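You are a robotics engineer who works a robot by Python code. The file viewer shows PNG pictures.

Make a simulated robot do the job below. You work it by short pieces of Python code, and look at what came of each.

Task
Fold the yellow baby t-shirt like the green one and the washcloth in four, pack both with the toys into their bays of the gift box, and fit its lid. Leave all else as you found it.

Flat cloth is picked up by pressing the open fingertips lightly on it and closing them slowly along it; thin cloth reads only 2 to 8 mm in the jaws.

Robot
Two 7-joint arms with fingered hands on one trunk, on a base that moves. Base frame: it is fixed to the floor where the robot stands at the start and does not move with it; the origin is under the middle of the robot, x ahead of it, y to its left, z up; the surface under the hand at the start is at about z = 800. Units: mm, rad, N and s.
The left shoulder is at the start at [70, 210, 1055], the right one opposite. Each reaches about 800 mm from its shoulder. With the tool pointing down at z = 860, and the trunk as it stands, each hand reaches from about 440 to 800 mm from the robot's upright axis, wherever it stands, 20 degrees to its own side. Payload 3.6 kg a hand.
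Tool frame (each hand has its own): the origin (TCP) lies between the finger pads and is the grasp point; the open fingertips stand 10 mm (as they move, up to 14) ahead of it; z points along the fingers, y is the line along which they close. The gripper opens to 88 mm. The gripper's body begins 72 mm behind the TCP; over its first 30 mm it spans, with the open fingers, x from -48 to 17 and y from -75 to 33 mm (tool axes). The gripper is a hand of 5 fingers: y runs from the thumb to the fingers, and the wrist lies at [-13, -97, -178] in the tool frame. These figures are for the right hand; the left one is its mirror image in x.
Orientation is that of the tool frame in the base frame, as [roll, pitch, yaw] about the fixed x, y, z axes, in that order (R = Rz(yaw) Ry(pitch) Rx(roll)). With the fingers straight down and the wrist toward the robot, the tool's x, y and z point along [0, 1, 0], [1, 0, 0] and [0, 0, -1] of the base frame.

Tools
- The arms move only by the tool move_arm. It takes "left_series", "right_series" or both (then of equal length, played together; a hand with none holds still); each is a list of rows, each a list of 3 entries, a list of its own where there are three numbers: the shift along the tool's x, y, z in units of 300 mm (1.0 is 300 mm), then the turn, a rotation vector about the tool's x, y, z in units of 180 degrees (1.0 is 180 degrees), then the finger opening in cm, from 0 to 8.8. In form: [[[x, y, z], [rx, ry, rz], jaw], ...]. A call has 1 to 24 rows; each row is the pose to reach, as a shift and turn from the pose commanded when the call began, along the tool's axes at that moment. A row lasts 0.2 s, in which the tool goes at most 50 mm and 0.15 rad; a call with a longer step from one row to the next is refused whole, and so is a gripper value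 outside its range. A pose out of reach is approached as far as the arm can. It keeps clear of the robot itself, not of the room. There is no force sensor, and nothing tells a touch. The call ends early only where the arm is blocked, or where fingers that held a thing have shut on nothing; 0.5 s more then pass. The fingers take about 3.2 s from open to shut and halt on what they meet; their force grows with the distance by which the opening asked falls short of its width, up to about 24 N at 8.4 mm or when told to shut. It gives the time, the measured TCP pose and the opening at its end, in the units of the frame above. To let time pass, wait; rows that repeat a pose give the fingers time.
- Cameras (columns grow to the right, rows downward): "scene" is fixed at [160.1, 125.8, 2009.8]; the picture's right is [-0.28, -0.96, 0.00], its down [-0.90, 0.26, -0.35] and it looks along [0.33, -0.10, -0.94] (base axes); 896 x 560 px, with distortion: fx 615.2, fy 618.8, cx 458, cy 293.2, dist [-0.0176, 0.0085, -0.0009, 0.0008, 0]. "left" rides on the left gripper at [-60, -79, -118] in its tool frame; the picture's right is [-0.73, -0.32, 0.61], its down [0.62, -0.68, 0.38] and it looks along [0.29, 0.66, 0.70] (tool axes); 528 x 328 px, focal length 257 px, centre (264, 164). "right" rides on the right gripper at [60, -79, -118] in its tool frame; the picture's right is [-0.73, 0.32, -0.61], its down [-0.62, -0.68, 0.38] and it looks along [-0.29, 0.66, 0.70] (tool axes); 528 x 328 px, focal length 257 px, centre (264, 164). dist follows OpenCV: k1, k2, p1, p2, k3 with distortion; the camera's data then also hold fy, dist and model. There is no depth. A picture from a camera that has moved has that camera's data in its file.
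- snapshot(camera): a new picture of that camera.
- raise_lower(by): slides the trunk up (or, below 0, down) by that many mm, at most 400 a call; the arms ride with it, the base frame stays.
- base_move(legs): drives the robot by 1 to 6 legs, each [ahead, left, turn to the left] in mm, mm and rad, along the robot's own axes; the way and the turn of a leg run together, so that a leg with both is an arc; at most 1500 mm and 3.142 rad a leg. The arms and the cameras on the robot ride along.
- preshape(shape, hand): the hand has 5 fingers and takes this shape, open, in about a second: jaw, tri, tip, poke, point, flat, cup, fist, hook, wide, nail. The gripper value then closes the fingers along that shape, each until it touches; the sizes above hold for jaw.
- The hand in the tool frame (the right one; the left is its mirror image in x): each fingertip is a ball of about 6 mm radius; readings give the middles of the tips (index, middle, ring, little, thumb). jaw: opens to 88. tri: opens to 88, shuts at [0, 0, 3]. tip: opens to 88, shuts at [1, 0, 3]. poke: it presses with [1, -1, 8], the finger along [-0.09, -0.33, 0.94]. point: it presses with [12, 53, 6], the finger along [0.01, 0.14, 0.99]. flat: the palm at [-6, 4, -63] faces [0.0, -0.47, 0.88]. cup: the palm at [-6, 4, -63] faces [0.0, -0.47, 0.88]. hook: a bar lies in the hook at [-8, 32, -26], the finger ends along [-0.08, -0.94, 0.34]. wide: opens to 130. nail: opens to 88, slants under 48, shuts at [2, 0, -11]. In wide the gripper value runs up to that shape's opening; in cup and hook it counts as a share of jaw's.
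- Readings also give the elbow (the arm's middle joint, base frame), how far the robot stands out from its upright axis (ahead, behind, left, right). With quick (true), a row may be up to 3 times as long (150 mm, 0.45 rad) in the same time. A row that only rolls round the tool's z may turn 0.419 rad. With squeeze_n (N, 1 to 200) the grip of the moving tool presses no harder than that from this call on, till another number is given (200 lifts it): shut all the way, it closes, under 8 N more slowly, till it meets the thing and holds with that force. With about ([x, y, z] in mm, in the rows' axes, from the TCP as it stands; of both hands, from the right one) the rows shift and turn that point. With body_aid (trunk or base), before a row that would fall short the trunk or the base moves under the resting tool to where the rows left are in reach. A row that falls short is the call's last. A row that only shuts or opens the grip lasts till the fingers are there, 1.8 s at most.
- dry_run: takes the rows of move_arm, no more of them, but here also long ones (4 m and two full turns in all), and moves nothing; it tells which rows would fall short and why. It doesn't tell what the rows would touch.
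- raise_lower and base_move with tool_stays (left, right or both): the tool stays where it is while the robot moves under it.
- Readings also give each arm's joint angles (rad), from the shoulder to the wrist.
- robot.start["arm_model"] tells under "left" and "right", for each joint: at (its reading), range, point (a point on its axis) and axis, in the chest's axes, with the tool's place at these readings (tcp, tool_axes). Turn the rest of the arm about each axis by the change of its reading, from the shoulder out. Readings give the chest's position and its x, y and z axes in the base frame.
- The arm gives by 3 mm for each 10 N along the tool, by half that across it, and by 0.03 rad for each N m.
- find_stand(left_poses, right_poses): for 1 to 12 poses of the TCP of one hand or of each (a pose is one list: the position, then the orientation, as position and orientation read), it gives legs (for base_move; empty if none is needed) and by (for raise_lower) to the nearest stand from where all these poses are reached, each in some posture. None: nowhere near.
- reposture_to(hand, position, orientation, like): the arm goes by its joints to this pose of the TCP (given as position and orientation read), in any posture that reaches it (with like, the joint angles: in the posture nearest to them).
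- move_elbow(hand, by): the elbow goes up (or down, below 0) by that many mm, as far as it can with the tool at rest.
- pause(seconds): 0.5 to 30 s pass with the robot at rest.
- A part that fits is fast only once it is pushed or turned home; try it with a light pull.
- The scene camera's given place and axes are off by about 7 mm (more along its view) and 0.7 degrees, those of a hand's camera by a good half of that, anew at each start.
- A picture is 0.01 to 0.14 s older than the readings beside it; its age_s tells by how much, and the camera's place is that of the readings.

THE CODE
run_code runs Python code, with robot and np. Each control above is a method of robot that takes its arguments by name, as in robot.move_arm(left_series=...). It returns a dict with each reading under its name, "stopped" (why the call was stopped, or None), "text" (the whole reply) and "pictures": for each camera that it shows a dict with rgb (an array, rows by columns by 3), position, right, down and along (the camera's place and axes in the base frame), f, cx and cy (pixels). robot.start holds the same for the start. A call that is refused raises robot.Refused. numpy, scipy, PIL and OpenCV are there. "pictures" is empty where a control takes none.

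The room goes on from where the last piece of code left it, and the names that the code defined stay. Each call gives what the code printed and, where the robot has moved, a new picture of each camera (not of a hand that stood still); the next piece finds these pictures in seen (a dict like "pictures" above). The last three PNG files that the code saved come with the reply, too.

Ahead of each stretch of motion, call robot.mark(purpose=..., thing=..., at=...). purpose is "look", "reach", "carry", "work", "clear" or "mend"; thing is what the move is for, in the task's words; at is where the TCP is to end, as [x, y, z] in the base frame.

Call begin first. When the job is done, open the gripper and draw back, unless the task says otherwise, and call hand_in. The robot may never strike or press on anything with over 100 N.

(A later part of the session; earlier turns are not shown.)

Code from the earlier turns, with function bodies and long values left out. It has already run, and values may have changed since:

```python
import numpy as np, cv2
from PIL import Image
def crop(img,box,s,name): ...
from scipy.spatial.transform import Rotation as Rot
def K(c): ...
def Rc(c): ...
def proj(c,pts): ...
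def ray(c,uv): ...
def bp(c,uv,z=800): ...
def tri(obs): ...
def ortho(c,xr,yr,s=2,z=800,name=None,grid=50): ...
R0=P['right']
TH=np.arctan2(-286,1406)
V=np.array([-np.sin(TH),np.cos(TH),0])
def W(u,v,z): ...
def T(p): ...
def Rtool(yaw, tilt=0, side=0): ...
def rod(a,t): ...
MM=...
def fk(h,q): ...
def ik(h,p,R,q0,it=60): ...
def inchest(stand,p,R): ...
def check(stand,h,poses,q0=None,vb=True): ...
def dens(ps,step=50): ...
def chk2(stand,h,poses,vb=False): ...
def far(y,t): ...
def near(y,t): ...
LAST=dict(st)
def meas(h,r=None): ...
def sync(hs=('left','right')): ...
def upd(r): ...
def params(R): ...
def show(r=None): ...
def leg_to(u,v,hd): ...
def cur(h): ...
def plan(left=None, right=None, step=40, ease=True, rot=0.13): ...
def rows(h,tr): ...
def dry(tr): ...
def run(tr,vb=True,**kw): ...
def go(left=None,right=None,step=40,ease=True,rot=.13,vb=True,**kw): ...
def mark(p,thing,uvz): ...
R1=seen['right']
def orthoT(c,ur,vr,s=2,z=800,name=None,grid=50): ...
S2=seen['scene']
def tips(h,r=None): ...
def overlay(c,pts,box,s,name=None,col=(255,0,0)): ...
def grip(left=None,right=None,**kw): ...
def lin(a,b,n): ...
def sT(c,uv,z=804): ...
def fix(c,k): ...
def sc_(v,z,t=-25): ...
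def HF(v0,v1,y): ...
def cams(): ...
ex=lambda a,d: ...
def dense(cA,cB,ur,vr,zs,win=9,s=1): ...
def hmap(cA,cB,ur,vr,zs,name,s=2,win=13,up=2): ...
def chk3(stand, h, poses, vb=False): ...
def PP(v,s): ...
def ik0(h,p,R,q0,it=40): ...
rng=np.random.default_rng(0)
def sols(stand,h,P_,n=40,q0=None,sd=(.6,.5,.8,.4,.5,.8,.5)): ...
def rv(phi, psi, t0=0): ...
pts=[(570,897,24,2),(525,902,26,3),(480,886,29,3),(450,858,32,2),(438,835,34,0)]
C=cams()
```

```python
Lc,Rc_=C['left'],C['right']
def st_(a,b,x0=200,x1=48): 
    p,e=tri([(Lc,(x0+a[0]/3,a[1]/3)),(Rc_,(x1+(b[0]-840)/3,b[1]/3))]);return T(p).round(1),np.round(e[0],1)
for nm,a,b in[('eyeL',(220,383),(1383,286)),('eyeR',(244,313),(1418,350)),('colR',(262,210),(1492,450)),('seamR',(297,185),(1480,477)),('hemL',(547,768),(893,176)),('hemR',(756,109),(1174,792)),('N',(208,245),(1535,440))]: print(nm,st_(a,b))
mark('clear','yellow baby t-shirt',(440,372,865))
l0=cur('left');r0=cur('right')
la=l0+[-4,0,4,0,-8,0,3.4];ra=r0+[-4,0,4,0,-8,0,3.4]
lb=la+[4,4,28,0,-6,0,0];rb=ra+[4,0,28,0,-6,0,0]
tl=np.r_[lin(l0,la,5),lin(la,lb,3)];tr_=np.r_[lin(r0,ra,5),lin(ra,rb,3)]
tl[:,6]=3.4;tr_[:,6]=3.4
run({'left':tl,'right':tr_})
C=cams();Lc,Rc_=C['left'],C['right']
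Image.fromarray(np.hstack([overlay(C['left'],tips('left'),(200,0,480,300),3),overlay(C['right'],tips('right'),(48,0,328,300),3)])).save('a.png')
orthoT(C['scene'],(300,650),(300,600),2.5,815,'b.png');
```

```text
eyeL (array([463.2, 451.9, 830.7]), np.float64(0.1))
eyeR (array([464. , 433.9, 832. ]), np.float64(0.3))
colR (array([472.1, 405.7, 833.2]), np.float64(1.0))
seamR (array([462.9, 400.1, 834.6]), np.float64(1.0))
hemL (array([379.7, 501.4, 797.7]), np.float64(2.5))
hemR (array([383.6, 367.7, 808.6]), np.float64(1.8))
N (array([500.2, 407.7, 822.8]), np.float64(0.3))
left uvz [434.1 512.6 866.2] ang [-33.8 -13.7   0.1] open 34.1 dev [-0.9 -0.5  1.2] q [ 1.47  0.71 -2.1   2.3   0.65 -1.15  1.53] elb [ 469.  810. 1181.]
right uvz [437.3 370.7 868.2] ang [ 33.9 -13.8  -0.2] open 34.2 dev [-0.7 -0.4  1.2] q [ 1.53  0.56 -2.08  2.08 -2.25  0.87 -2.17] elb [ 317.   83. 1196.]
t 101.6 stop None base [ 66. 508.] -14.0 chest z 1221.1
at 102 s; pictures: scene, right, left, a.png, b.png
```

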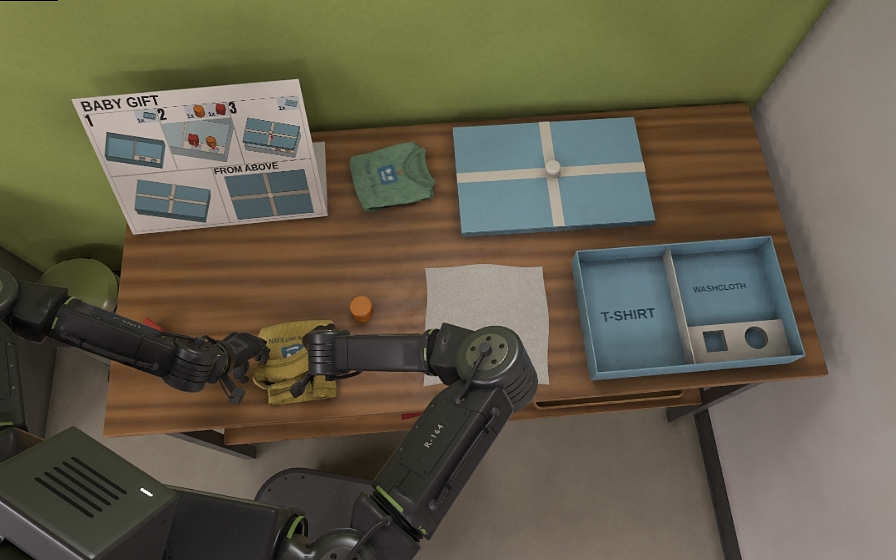

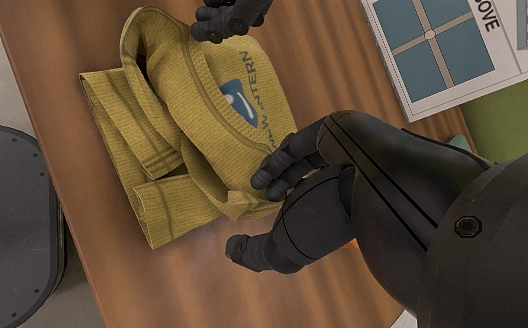

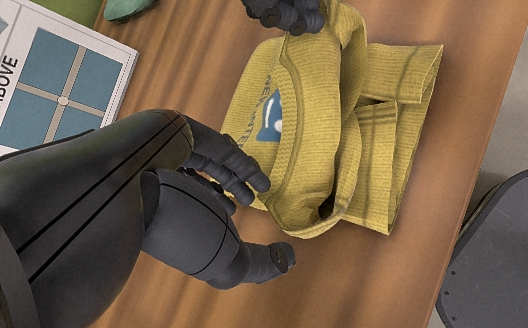

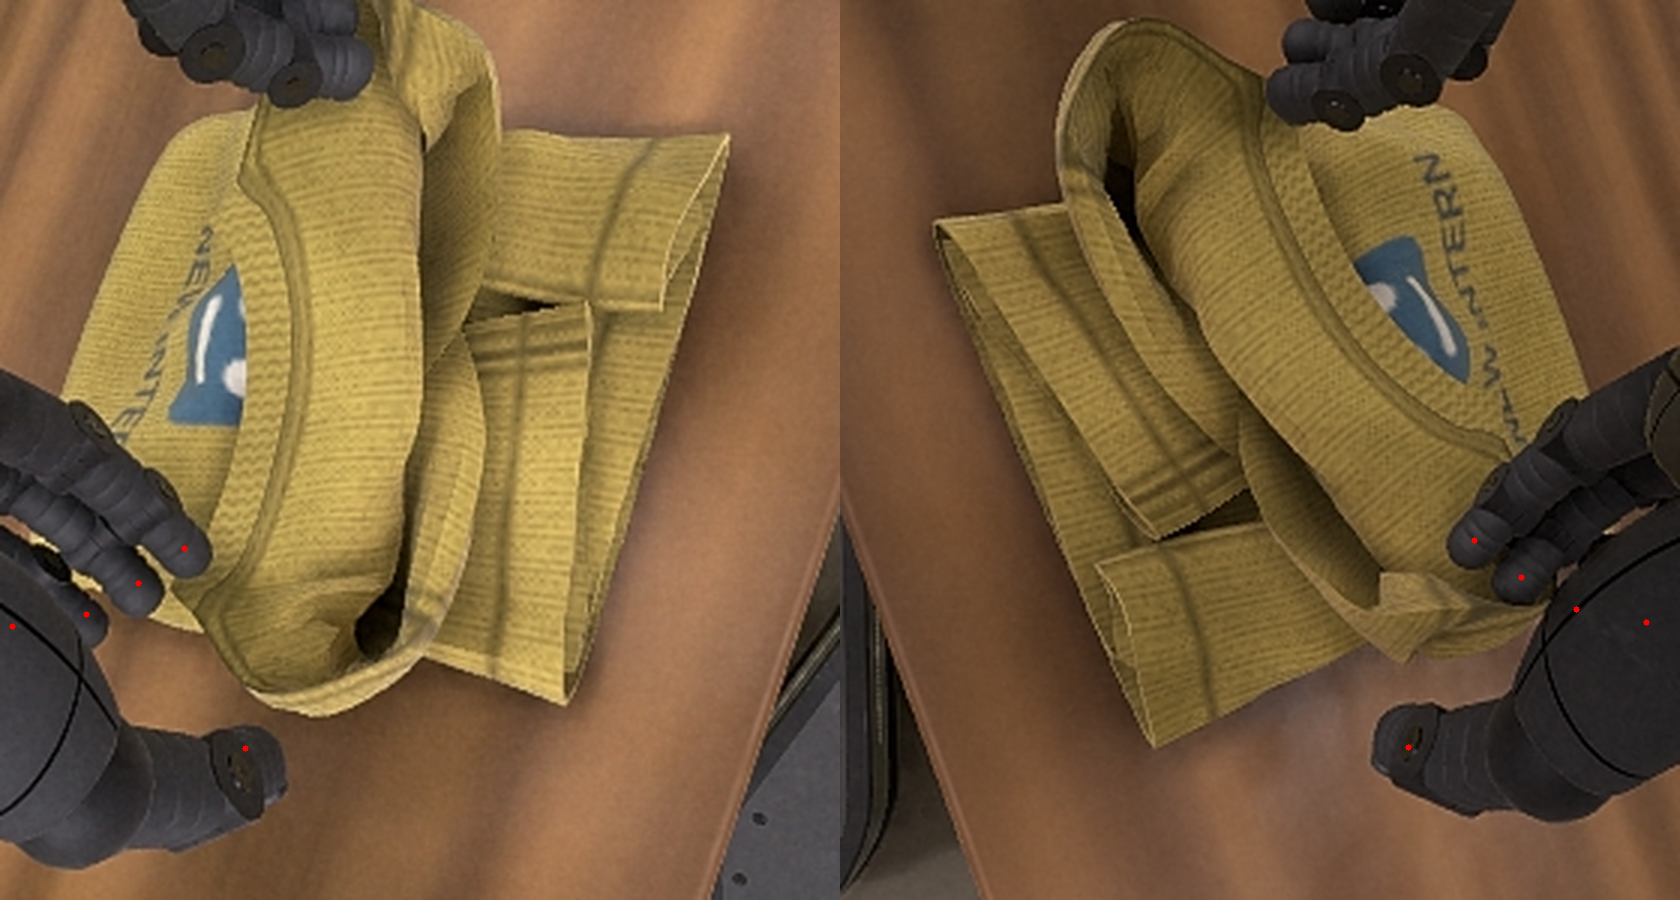

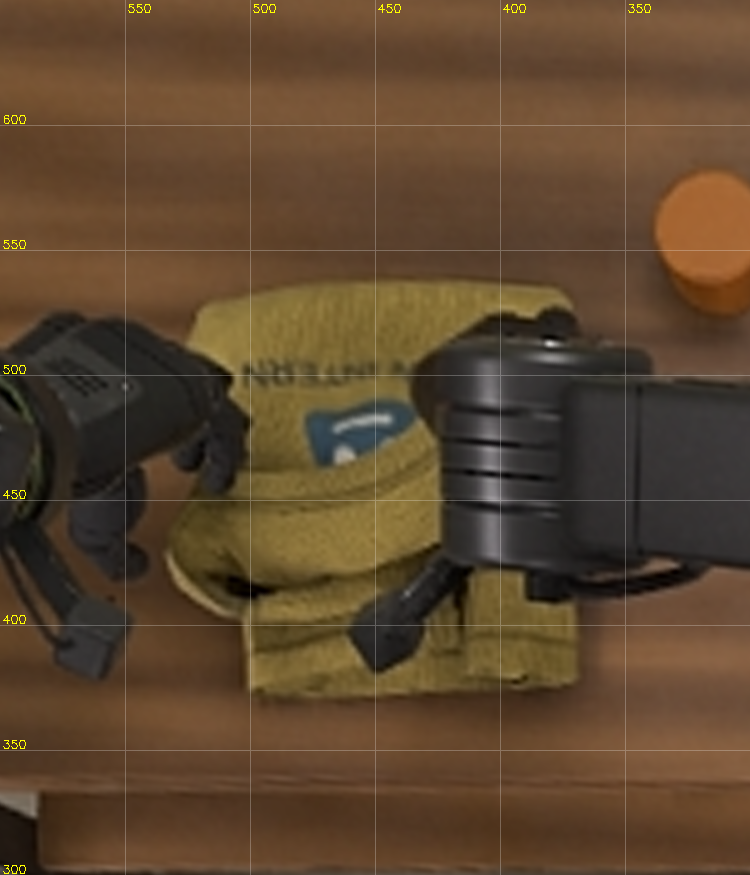

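```python
for nm,a,b in[('mouthL',(201,380),(1408,283)),('mouthR',(214,298),(1452,356)),('headLB',(168,422),(1414,238)),('N',(206,228),(1522,438)),('seamR',(238,180),(1503,445)),('seamL',(203,612),(1258,100)),('T',(133,400),(1457,262))]: print(nm,st_(a,b))
H,Q=hmap(Lc,Rc_,(390,550),(350,540),np.arange(800,865,1.),'a.png',s=2,win=17)
# collar edge: intersect edge curves from both views
from scipy.interpolate import interp1d
eL=np.array([(205,540),(228,490),(242,430),(247,360),(244,290),(235,250),(222,212)]);eR=np.array([(1290,125),(1310,170),(1335,230),(1360,280),(1400,330),(1445,372),(1475,392)])
for z in (825,830,835,840,845):
    a=T(bp(Lc,np.c_[200+eL[:,0]/3,eL[:,1]/3],z));b=T(bp(Rc_,np.c_[48+(eR[:,0]-840)/3,eR[:,1]/3],z));print(z,a[:,:2].round().tolist(),b[:,:2].round().tolist())
```

```text
mouthL (array([478. , 455.4, 832.9]), np.float64(0.1))
mouthR (array([482.2, 433.3, 834.4]), np.float64(0.2))
headLB (array([485.8, 468.3, 830.7]), np.float64(0.4))
N (array([504.8, 407.9, 821.1]), np.float64(0.4))
seamR (array([479.8, 405.7, 845.3]), np.float64(0.3))
seamL (array([457.8, 512.3, 825.5]), np.float64(0.4))
T (array([505.7, 463.8, 821.9]), np.float64(0.9))
825 [[465.0, 495.0], [463.0, 480.0], [466.0, 464.0], [472.0, 445.0], [481.0, 426.0], [488.0, 415.0], [498.0, 404.0]] [[465.0, 506.0], [466.0, 493.0], [467.0, 476.0], [469.0, 461.0], [475.0, 446.0], [485.0, 432.0], [492.0, 424.0]]
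830 [[462.0, 495.0], [460.0, 481.0], [463.0, 465.0], [469.0, 447.0], [477.0, 428.0], [485.0, 417.0], [494.0, 407.0]] [[462.0, 502.0], [463.0, 490.0], [464.0, 473.0], [466.0, 459.0], [472.0, 444.0], [481.0, 430.0], [488.0, 423.0]]
835 [[459.0, 495.0], [457.0, 481.0], [459.0, 466.0], [465.0, 448.0], [474.0, 430.0], [481.0, 420.0], [490.0, 409.0]] [[459.0, 499.0], [460.0, 487.0], [461.0, 471.0], [463.0, 457.0], [469.0, 443.0], [478.0, 429.0], [485.0, 422.0]]
840 [[455.0, 494.0], [454.0, 481.0], [456.0, 466.0], [462.0, 449.0], [470.0, 432.0], [477.0, 422.0], [486.0, 412.0]] [[456.0, 496.0], [457.0, 484.0], [458.0, 469.0], [460.0, 455.0], [466.0, 441.0], [474.0, 428.0], [481.0, 421.0]]
845 [[452.0, 494.0], [451.0, 482.0], [453.0, 467.0], [459.0, 451.0], [467.0, 434.0], [474.0, 424.0], [482.0, 414.0]] [[453.0, 493.0], [454.0, 481.0], [455.0, 466.0], [457.0, 453.0], [463.0, 440.0], [471.0, 427.0], [477.0, 421.0]]
at 102 s; pictures: a.png
```

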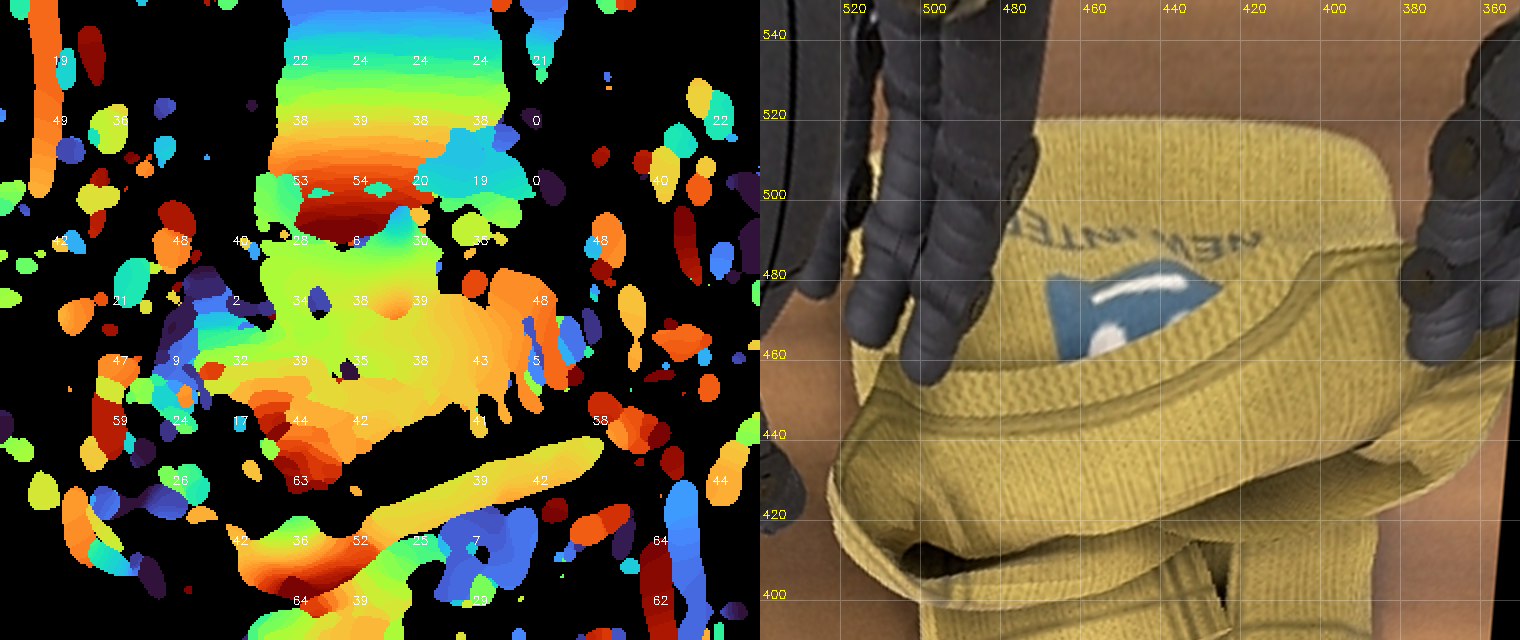

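```python
def at_tip(h,uvz,yaw,tilt,side,jaw,which='index'):
    w=jaw*5+6
    o={'index':np.array([5 if h=='right' else -5,w,3.]),'thumb':np.array([0,-w,3.]),'middle':np.array([-9 if h=='right' else 9,w,3.])}[which]
    p=T(W(*uvz)-Rtool(yaw,tilt,side)@o); return (*p,yaw,tilt,side,jaw)
PR=[(505,408,862),(511,409,836),(485,409,836),(455,409,842),(425,409,848),(395,409,840),(368,409,829)]
PL=[(483,490,858),(488,488,831),(462,488,830),(438,487,838),(412,486,846),(388,485,838),(364,485,828)]
tr=plan([at_tip('left',p,-30,-25,0,5.5) for p in PL],[at_tip('right',p,30,-25,0,5.5) for p in PR],step=13,rot=.08)
n=len(tr['left']);print(n)
r=robot.dry_run(**{h+'_series':rows(h,t[:24]) for h,t in tr.items()});print(r['text'][:400])
if 'every row' in r['text']:
    mark('mend','yellow baby t-shirt',tr['right'][-1])
    run(tr)
    C=cams();Lc,Rc_=C['left'],C['right']
    Image.fromarray(np.hstack([overlay(C['left'],tips('left'),(120,0,400,300),3),overlay(C['right'],tips('right'),(128,0,408,300),3)])).save('a.png')
    orthoT(C['scene'],(300,650),(300,600),2.5,815,'b.png');
```

```text
19
every row is in reach
left fingertips at the last pose, as now bent (base frame): [[445.0, 409.0, 832.0], [454.0, 419.0, 833.0], [465.0, 429.0, 836.0], [478.0, 435.0, 844.0], [417.0, 440.0, 854.0]]
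right fingertips at the last pose, as now bent (base frame): [[432.0, 325.0, 835.0], [437.0, 311.0, 835.0], [443.0, 298.0, 837.0], [452.0, 288.0, 845.0], [394.0, 306.0, 854.0]]
left uvz [340.3 503.  845.8] ang [-30.3 -24.7  -0.2] open 55.0 dev [-1.  -0.9  0.9] q [ 1.41  0.49 -2.15  2.36  0.75 -1.27  1.8 ] elb [ 484.  746. 1160.]
right uvz [344.7 389.2 847.1] ang [ 29.8 -24.9   0. ] open 54.6 dev [-0.6 -0.9  1.2] q [ 1.49  0.44 -2.15  2.23 -2.26  1.07 -1.9 ] elb [ 337.  111. 1181.]
t 106.0 stop None base [ 66. 508.] -14.0 chest z 1220.4
at 106 s; pictures: scene, right, left, a.png, b.png
```

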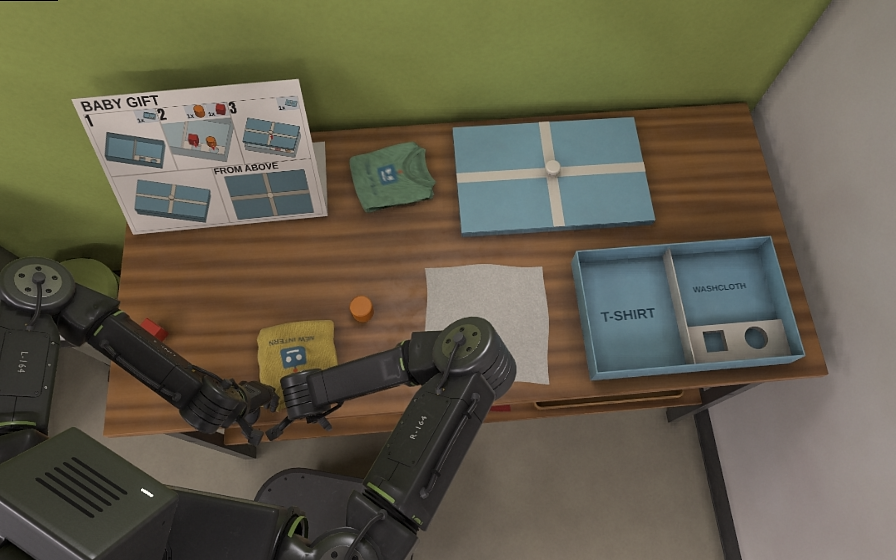

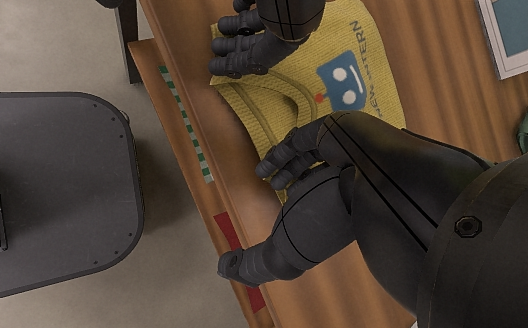

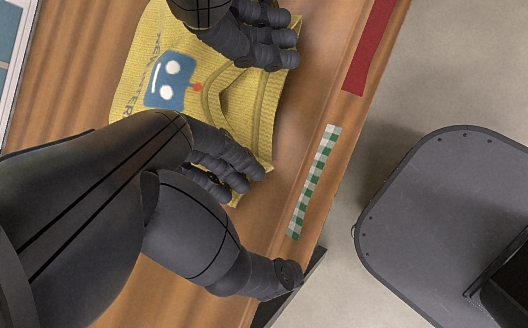

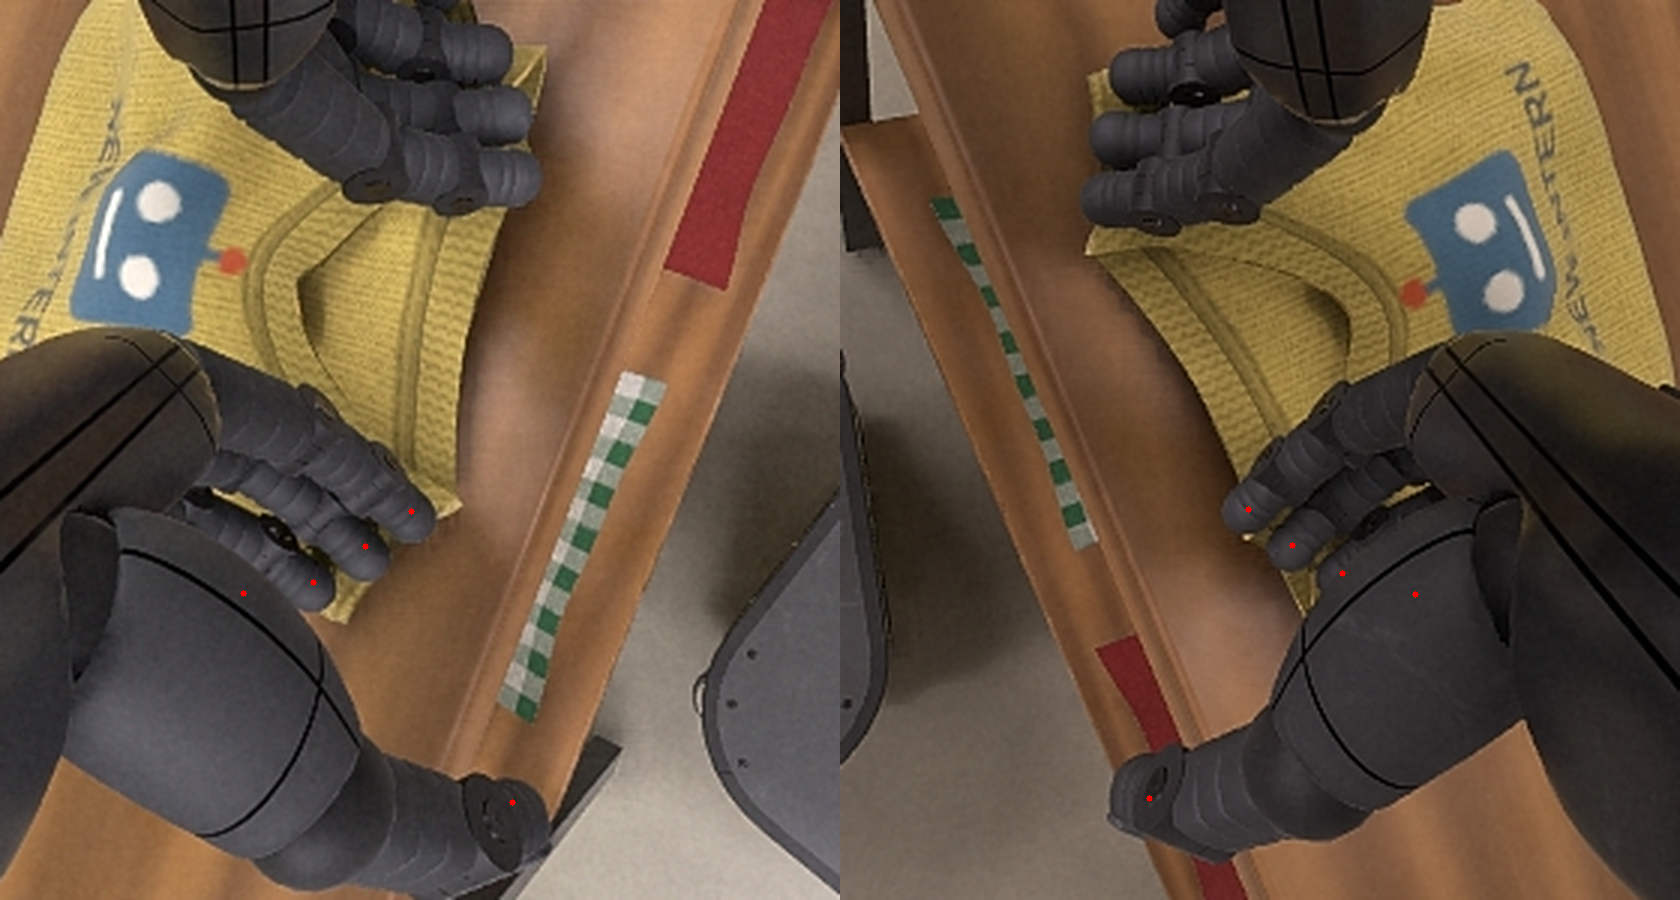

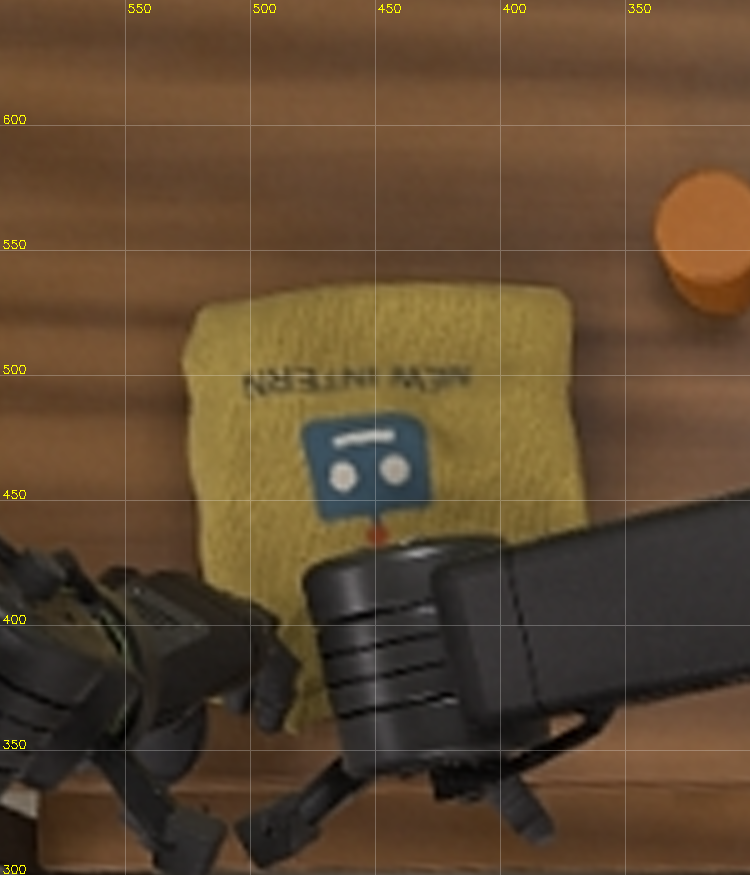

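```python
print('shelf',st_((622,372),(1097,540),120,128),st_((665,268),(1138,635),120,128),st_((500,703),(958,197),120,128))
Sf=fix(S2,'scene')
orthoT(Sf,(320,700),(-130,240),2.5,801,'a.png')
for n,uv in dict(FL=(425,267.5),FR=(543,266.5),NR=(549.3,383.3),NL=(424,386)).items(): print(n,T(bp(Sf,uv,801)).round(1))
print('R0',T(bp(fix(R0,'right'),(110.3,97),801)).round(1),T(bp(fix(R0,'right'),(235.7,246),801)).round(1),'R1',T(bp(fix(R1,'right'),(238,218),801)).round(1),T(bp(fix(R1,'right'),(349.5,274),801)).round(1))
crop(S2['rgb'],(560,225,820,390),6,'b.png')
```

```text
shelf (array([460.6, 362.9, 301.9]), np.float64(1.5)) (array([459.1, 269.4, 309.7]), np.float64(0.3)) (array([457.9, 684.4, 294.5]), np.float64(2.7))
FL [638.3 177.6 801. ]
FR [619.2 -72.9 801. ]
NR [369.7 -52.2 801. ]
NL [385.5 196.5 801. ]
R0 [645.8 173.6 801. ] [631.2 -73.7 801. ] R1 [643.8 173.3 801. ] [629.8 -76.8 801. ]
at 106 s; pictures: a.png, b.png
```

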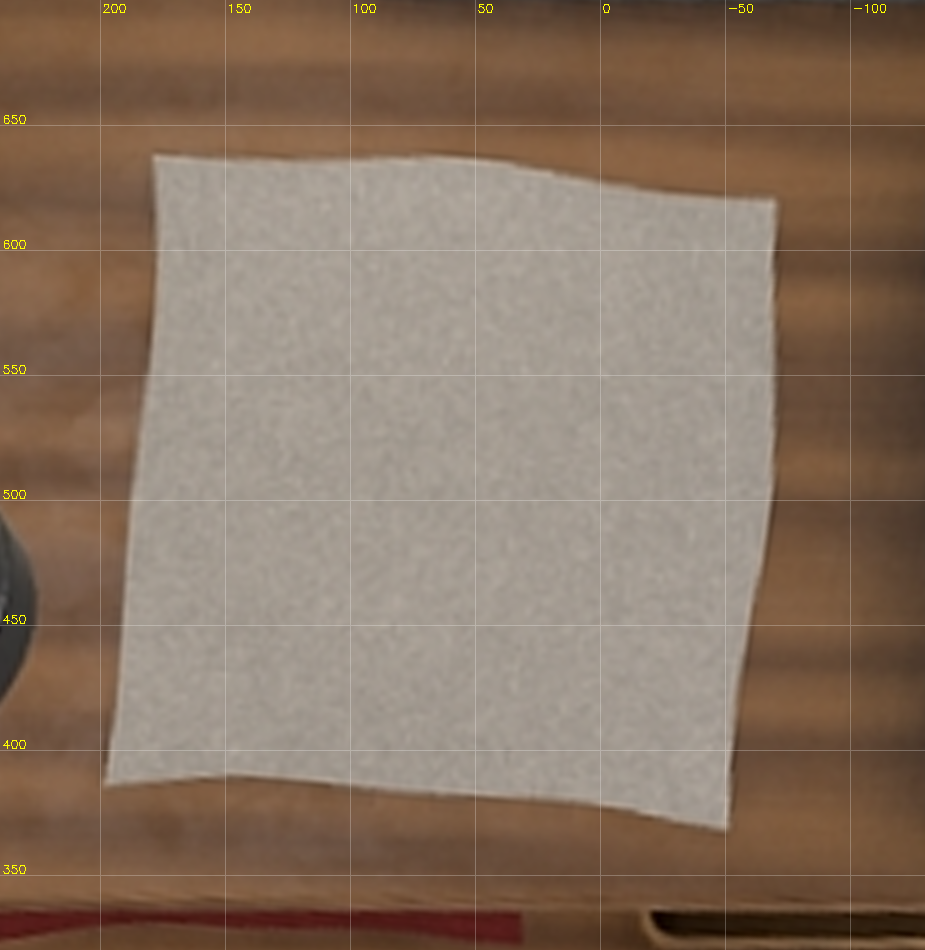

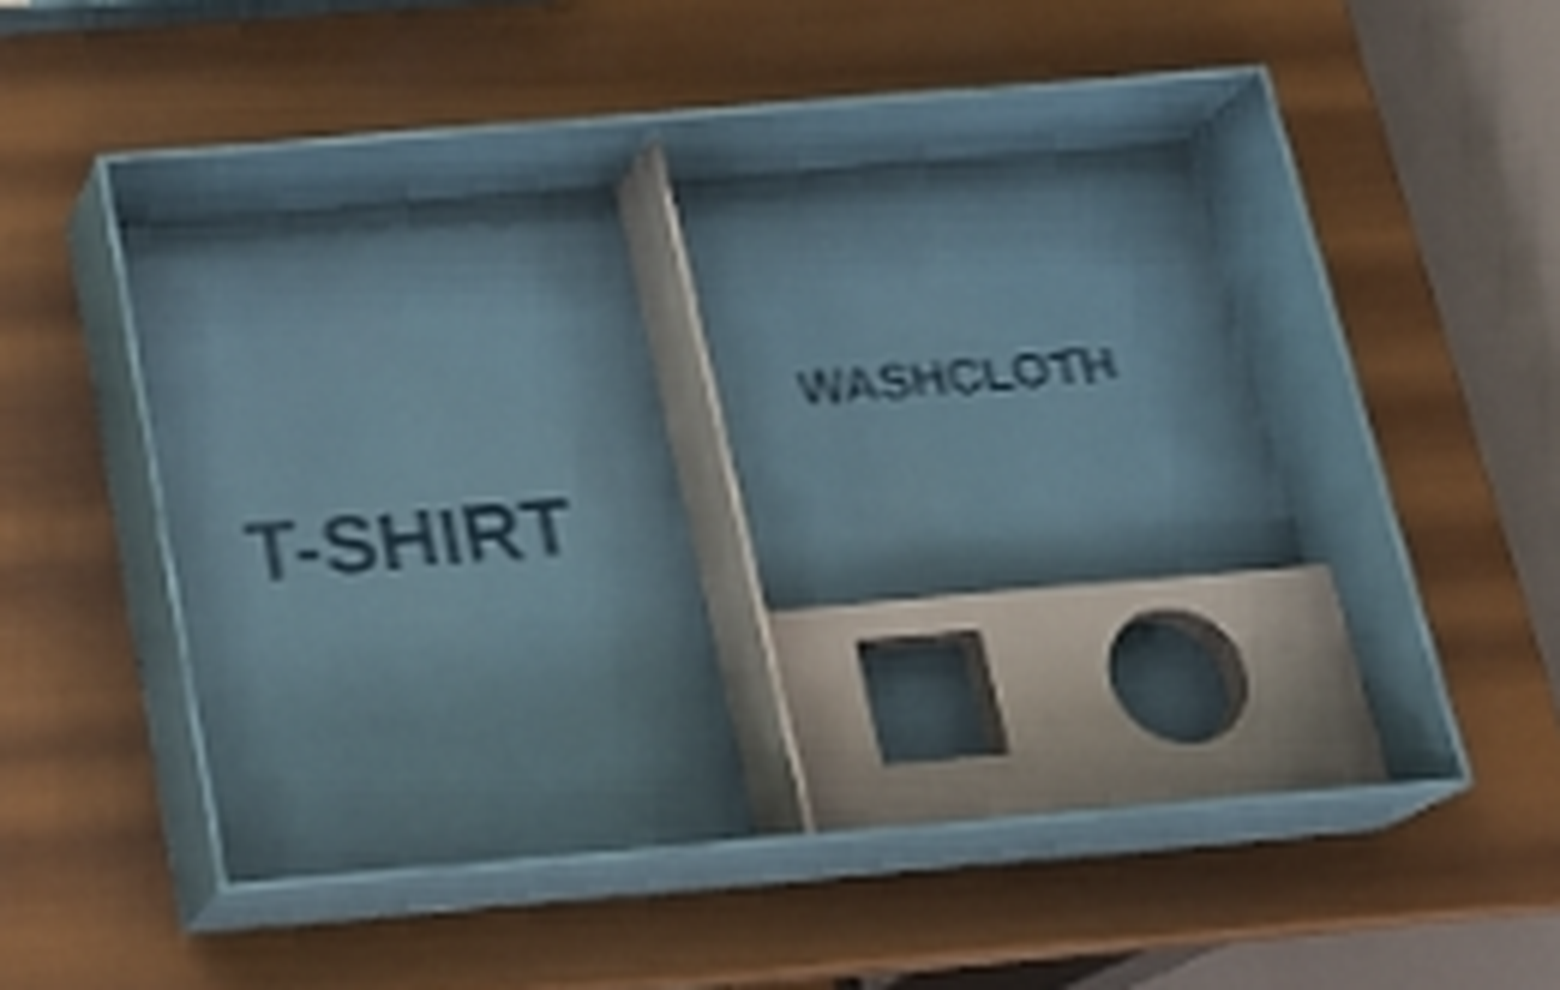

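```python
def stand_now():
    x,y,a=LAST['robot x, y, heading'];return np.r_[T([x,y,0])[:2],np.degrees(a-TH),LAST['chest position'][2]]
def pre(stand,w):
    # pose to take now so that, after driving to stand, the hand is at w
    s=stand_now();a=np.radians(s[2]-stand[2]);d=np.array(w[:2])-stand[:2]
    p=s[:2]+np.array([[np.cos(a),-np.sin(a)],[np.sin(a),np.cos(a)]])@d
    return (p[0],p[1],w[2]+s[3]-stand[3],w[3]+s[2]-stand[2],*w[4:])
def chk4(stand,h,poses,vb=False):
    q=np.array(LAST[h+'_joint angles']);worst=9;wi=None;s=stand_now()
    seq=[(s,p) for p in dens([cur(h)[:6],pre(np.array(stand),poses[0])[:6]],50)];n0=len(seq)
    seq+=[(stand,p) for p in dens([p[:6] for p in poses],50)]
    for k,(s,P_) in enumerate(seq):
        p,R=inchest(s,W(*P_[:3]),Rtool(*P_[3:6])); q,e,mg,ps=ik(h,p,R,q,25)
        mg=mg.copy(); mg[3]=min(q[3]-0.45,2.513-q[3]); sc=mg.min() if e<4 else -e/100
        if sc<worst and k>=n0: worst=sc;wi=(int(mg.argmin()+1),tuple(int(x) for x in P_[:5]))
        if vb: print(np.round(P_),'err %.0f'%e,q.round(2),'elb',ps[3].round(),'wr',ps[5].round())
    return round(float(worst),2),wi
WL=[(606,-49,885,-72,0,0),(606,-49,810,-72,0,0),(612,50,900,-75,0,0),(618,130,820,-78,0,0),(620,185,830,-78,0,0),(620,165,815,-30,0,0),(520,170,900,-30,0,0),(440,175,825,-30,0,0),(370,175,830,-30,-20,0)]
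WR=[(398,-30,885,72,0,0),(398,-30,810,72,0,0),(404,65,900,75,0,0),(410,150,820,78,0,0),(412,205,830,78,0,0),(500,100,860,50,0,0),(615,75,815,30,0,0),(520,80,900,30,0,0),(440,85,825,30,0,0),(370,85,830,30,-20,0)]
for S in [(50,50,-10,1220),(50,20,-10,1220),(40,60,-14,1220),(60,80,-14,1220),(30,50,-14,1220),(30,20,-5,1220),(60,30,-14,1220)]:
    print(S,chk4(S,'left',WL),chk4(S,'right',WR))
```

```text
(50, 50, -10, 1220) (0.14, (4, (370, 175, 830, -30, -20))) (0.15, (5, (440, 85, 825, 30, 0)))
(50, 20, -10, 1220) (0.13, (4, (370, 175, 830, -30, -20))) (0.15, (2, (412, 205, 830, 78, 0)))
(40, 60, -14, 1220) (0.13, (4, (370, 175, 830, -30, -20))) (0.13, (3, (398, -30, 885, 72, 0)))
(60, 80, -14, 1220) (0.09, (4, (370, 175, 830, -30, -20))) (0.13, (3, (398, -30, 885, 72, 0)))
(30, 50, -14, 1220) (0.15, (4, (370, 175, 830, -30, -20))) (0.02, (2, (411, 177, 825, 78, 0)))
(30, 20, -5, 1220) (0.23, (4, (370, 175, 830, -30, -20))) (0.18, (5, (440, 85, 825, 30, 0)))
(60, 30, -14, 1220) (0.07, (4, (370, 175, 830, -30, -20))) (0.11, (2, (412, 205, 830, 78, 0)))
at 106 s; pictures: none, as the robot has not moved
```

```python
SW=np.array([35,25,-6,1220.])
pl=pre(SW,(606,-49,885,-72,0,0,3.3));pr=pre(SW,(398,-30,885,72,0,0,3.3));print(np.round(pl),np.round(pr))
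mark('reach','washcloth',(398,-30,810))
go([(365,512,875,-33,-18,0,5),(500,500,892,-52,-5,0,4),pl],[(352,390,872,34,-20,0,5),(385,398,885,52,-6,0,4),pr],step=42)
r=upd(robot.base_move(legs=[leg_to(*SW[:3])]));sync();show()
C=cams()
Image.fromarray(np.hstack([orthoT(C[k],(320,700),(-140,240),1.6,801) for k in('scene','left','right')])).save('a.png')
orthoT(C['scene'],(300,650),(300,600),2.5,815,'b.png');
```

```text
[621. 356. 885. -80.   0.   0.   3.] [418. 403. 885.  64.   0.   0.   3.]
left uvz [620.1 354.8 886.8] ang [-79.9  -0.2  -0. ] open 33.3 dev [-1.1 -0.9  1.4] q [ 1.48  0.33 -1.96  1.29  1.82 -0.52 -0.33] elb [ 492.  692. 1185.]
right uvz [417.6 403.9 886. ] ang [63.8  0.2  0. ] open 34.2 dev [-0.3  0.4  0.6] q [ 1.64  0.58 -2.22  2.14 -2.3   0.44 -2.54] elb [ 311.   76. 1222.]
t 109.7 stop None base [ 66. 508.] -14.0 chest z 1222.3
left uvz [601.  -65.8 887.1] ang [-72.2  -0.1   0. ] open 33.3 dev [0. 0. 0.] q [ 1.48  0.33 -1.96  1.29  1.82 -0.52 -0.33] elb [ 429.  250. 1185.]
right uvz [392.6 -44.8 886.8] ang [71.5  0.1 -0. ] open 34.2 dev [0. 0. 0.] q [ 1.64  0.58 -2.22  2.15 -2.3   0.44 -2.54] elb [ 333. -386. 1222.]
t 112.8 stop None base [36.  4.] -5.9 chest z 1222.3
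at 113 s; pictures: scene, right, left, a.png, b.png
```

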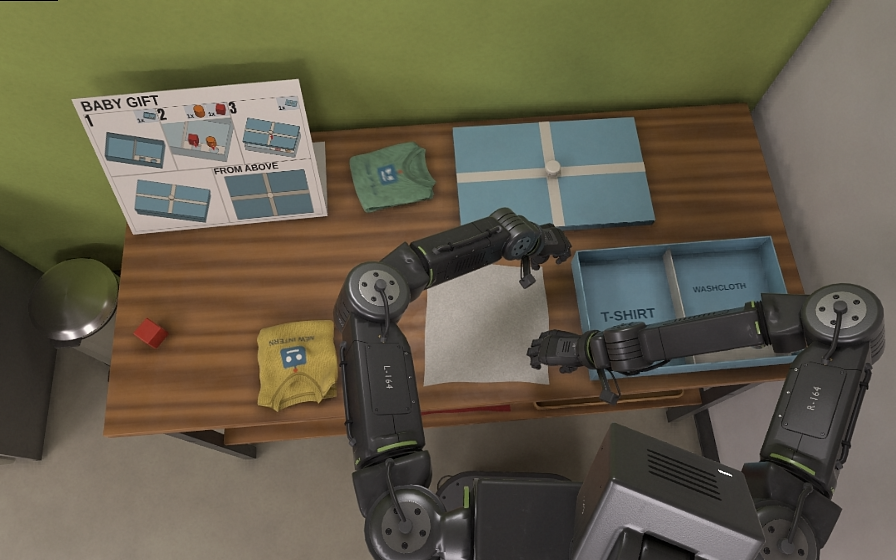

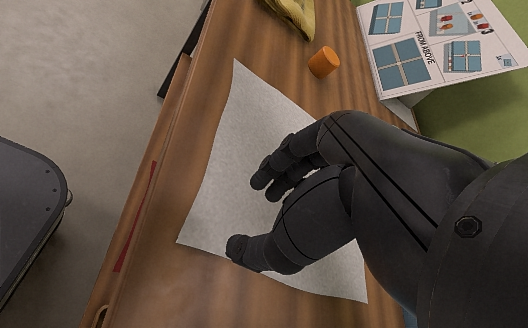

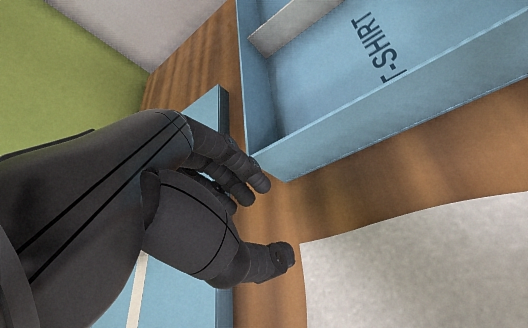

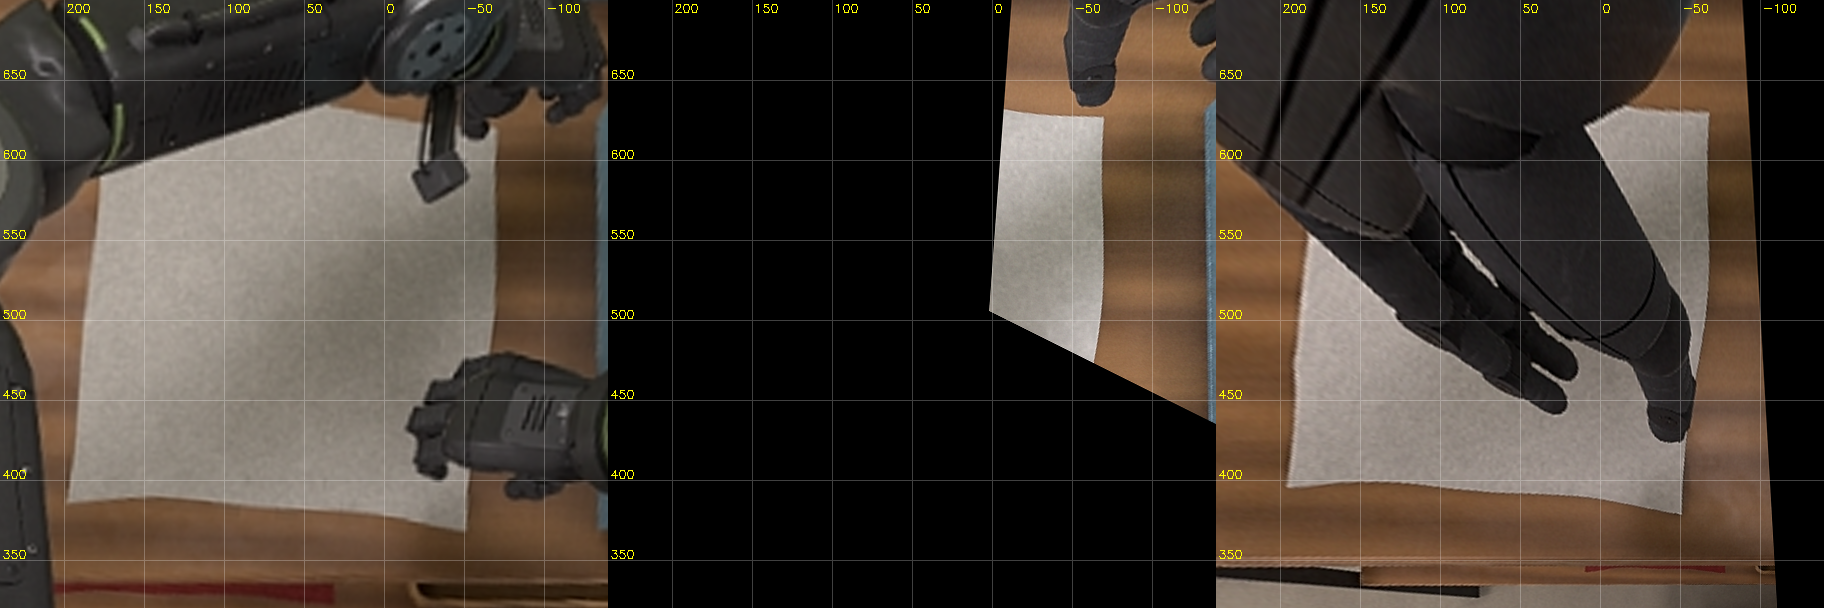

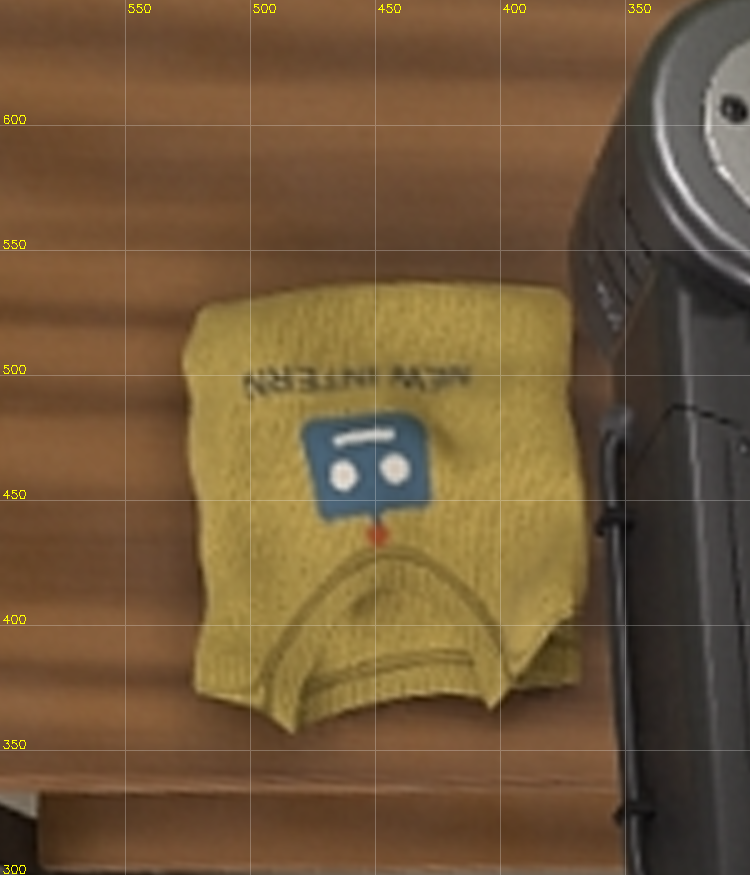

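```python
go([(605,-46,835,-75,0,0,3.3),(606,-45,807,-75,0,0,3.3)],[(398,-28,835,75,0,0,3.3),(398,-27,807,75,0,0,3.3)],step=22)
grip([1.8,0],[1.8,0])
print(LAST['left_fingertips'],LAST['right_fingertips'])
def hands(name='a.png',s=4):
    global C,Lc,Rc_
    C=cams();Lc,Rc_=C['left'],C['right']
    Image.fromarray(np.hstack([overlay(Lc,tips('left'),(190,110,410,300),s),overlay(Rc_,tips('right'),(118,110,338,300),s)])).save(name)
hands()
orthoT(C['scene'],(320,700),(-140,260),2,801,'b.png');
```

```text
left uvz [605.6 -47.  810.3] ang [-75.   -0.    0.1] open 33.8 dev [-0.4 -2.   3.3] q [ 1.25  0.3  -1.83  1.07  1.88 -0.54 -0.67] elb [ 415.  244. 1120.]
right uvz [398.2 -27.7 810.7] ang [74.9  0.2 -0.3] open 34.7 dev [ 0.2 -0.7  3.7] q [ 1.43  0.47 -2.22  1.92 -2.4   0.35 -2.6 ] elb [ 345. -355. 1165.]
t 114.6 stop None base [36.  4.] -5.9 chest z 1222.6
!! time_s: 116.6
left_position: [584.4, -166.1, 811.1]
left_orientation: [-3.141, 0.0, 0.061]
left_opening: 18.4
left_shape: jaw
left_fingertips: [[-4.9, 17.4, 3.5], [9.2, 17.7, 4.0], [23.0, 15.3, 0.1], [35.6, 17.4, -10.3], [-0.2, -16.4, 2.8]]
left_joint angles: [1.25, 0.307, -1.829, 1.077, 1.878, -0.543, -0.667]
left_elbow: [455.0, 157.0, 1121.0]
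right_position: [385.3, -105.5, 809.9]
right_orientation: [3.138, 0.004, 2.677]
right_opening: 8.6
right_shape: jaw
right_fingertips: [[5.2, 6.5, 2.7], [-9.2, 7.0, 1.9], [-22.5, 4.9, -0.2], [-36.1, 7.2, -9.9], [-0.4, -5.6, -0.1]]
right_joint angles: [1.428, 0.466, -2.224, 1.916, -2.396, 0.353, -2.597]
right_elbow: [268.0, -417.0, 1164.0]
left joints allow a turn about the tool's z of: [0.524, 0.0]
right joints allow a turn about the tool's z of: [0.524, -0.175]
trunk travel left (down, up): [-758.0, 182.0]
robot x, y, heading: [35.7, -2.9, -0.304]
stands out: [630.0, 270.0, 350.0, 400.0]
chest position: [37.0, 0.7, 1222.2]
chest axes: [[0.9527, -0.304, -0.002], [0.304, 0.9527, -0.0001], [0.0019, -0.0005, 1.0]]
stopped in row 1 (left hand): the held thing left the tool; the commanded pose is now the measured one
left uvz [605.8 -46.3 811.1] ang [-75.  -0.   0.] open 18.4 dev [-0.2 -1.3  4.1] q [ 1.25  0.31 -1.83  1.08  1.88 -0.54 -0.67] elb [ 415.  245. 1121.]
right uvz [398.6 -26.6 809.9] ang [74.9  0.2 -0.2] open 8.6 dev [0.6 0.4 2.9] q [ 1.43  0.47 -2.22  1.92 -2.4   0.35 -2.6 ] elb [ 346. -355. 1164.]
t 116.6 stop stopped in row 1 (left hand): the held thing left the tool; the commanded pose is now the measured one base [36.  4.] -5.9 chest z 1222.2
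[[-4.9, 17.4, 3.5], [9.2, 17.7, 4.0], [23.0, 15.3, 0.1], [35.6, 17.4, -10.3], [-0.2, -16.4, 2.8]] [[5.2, 6.5, 2.7], [-9.2, 7.0, 1.9], [-22.5, 4.9, -0.2], [-36.1, 7.2, -9.9], [-0.4, -5.6, -0.1]]
at 117 s; pictures: scene, right, left, a.png, b.png
```

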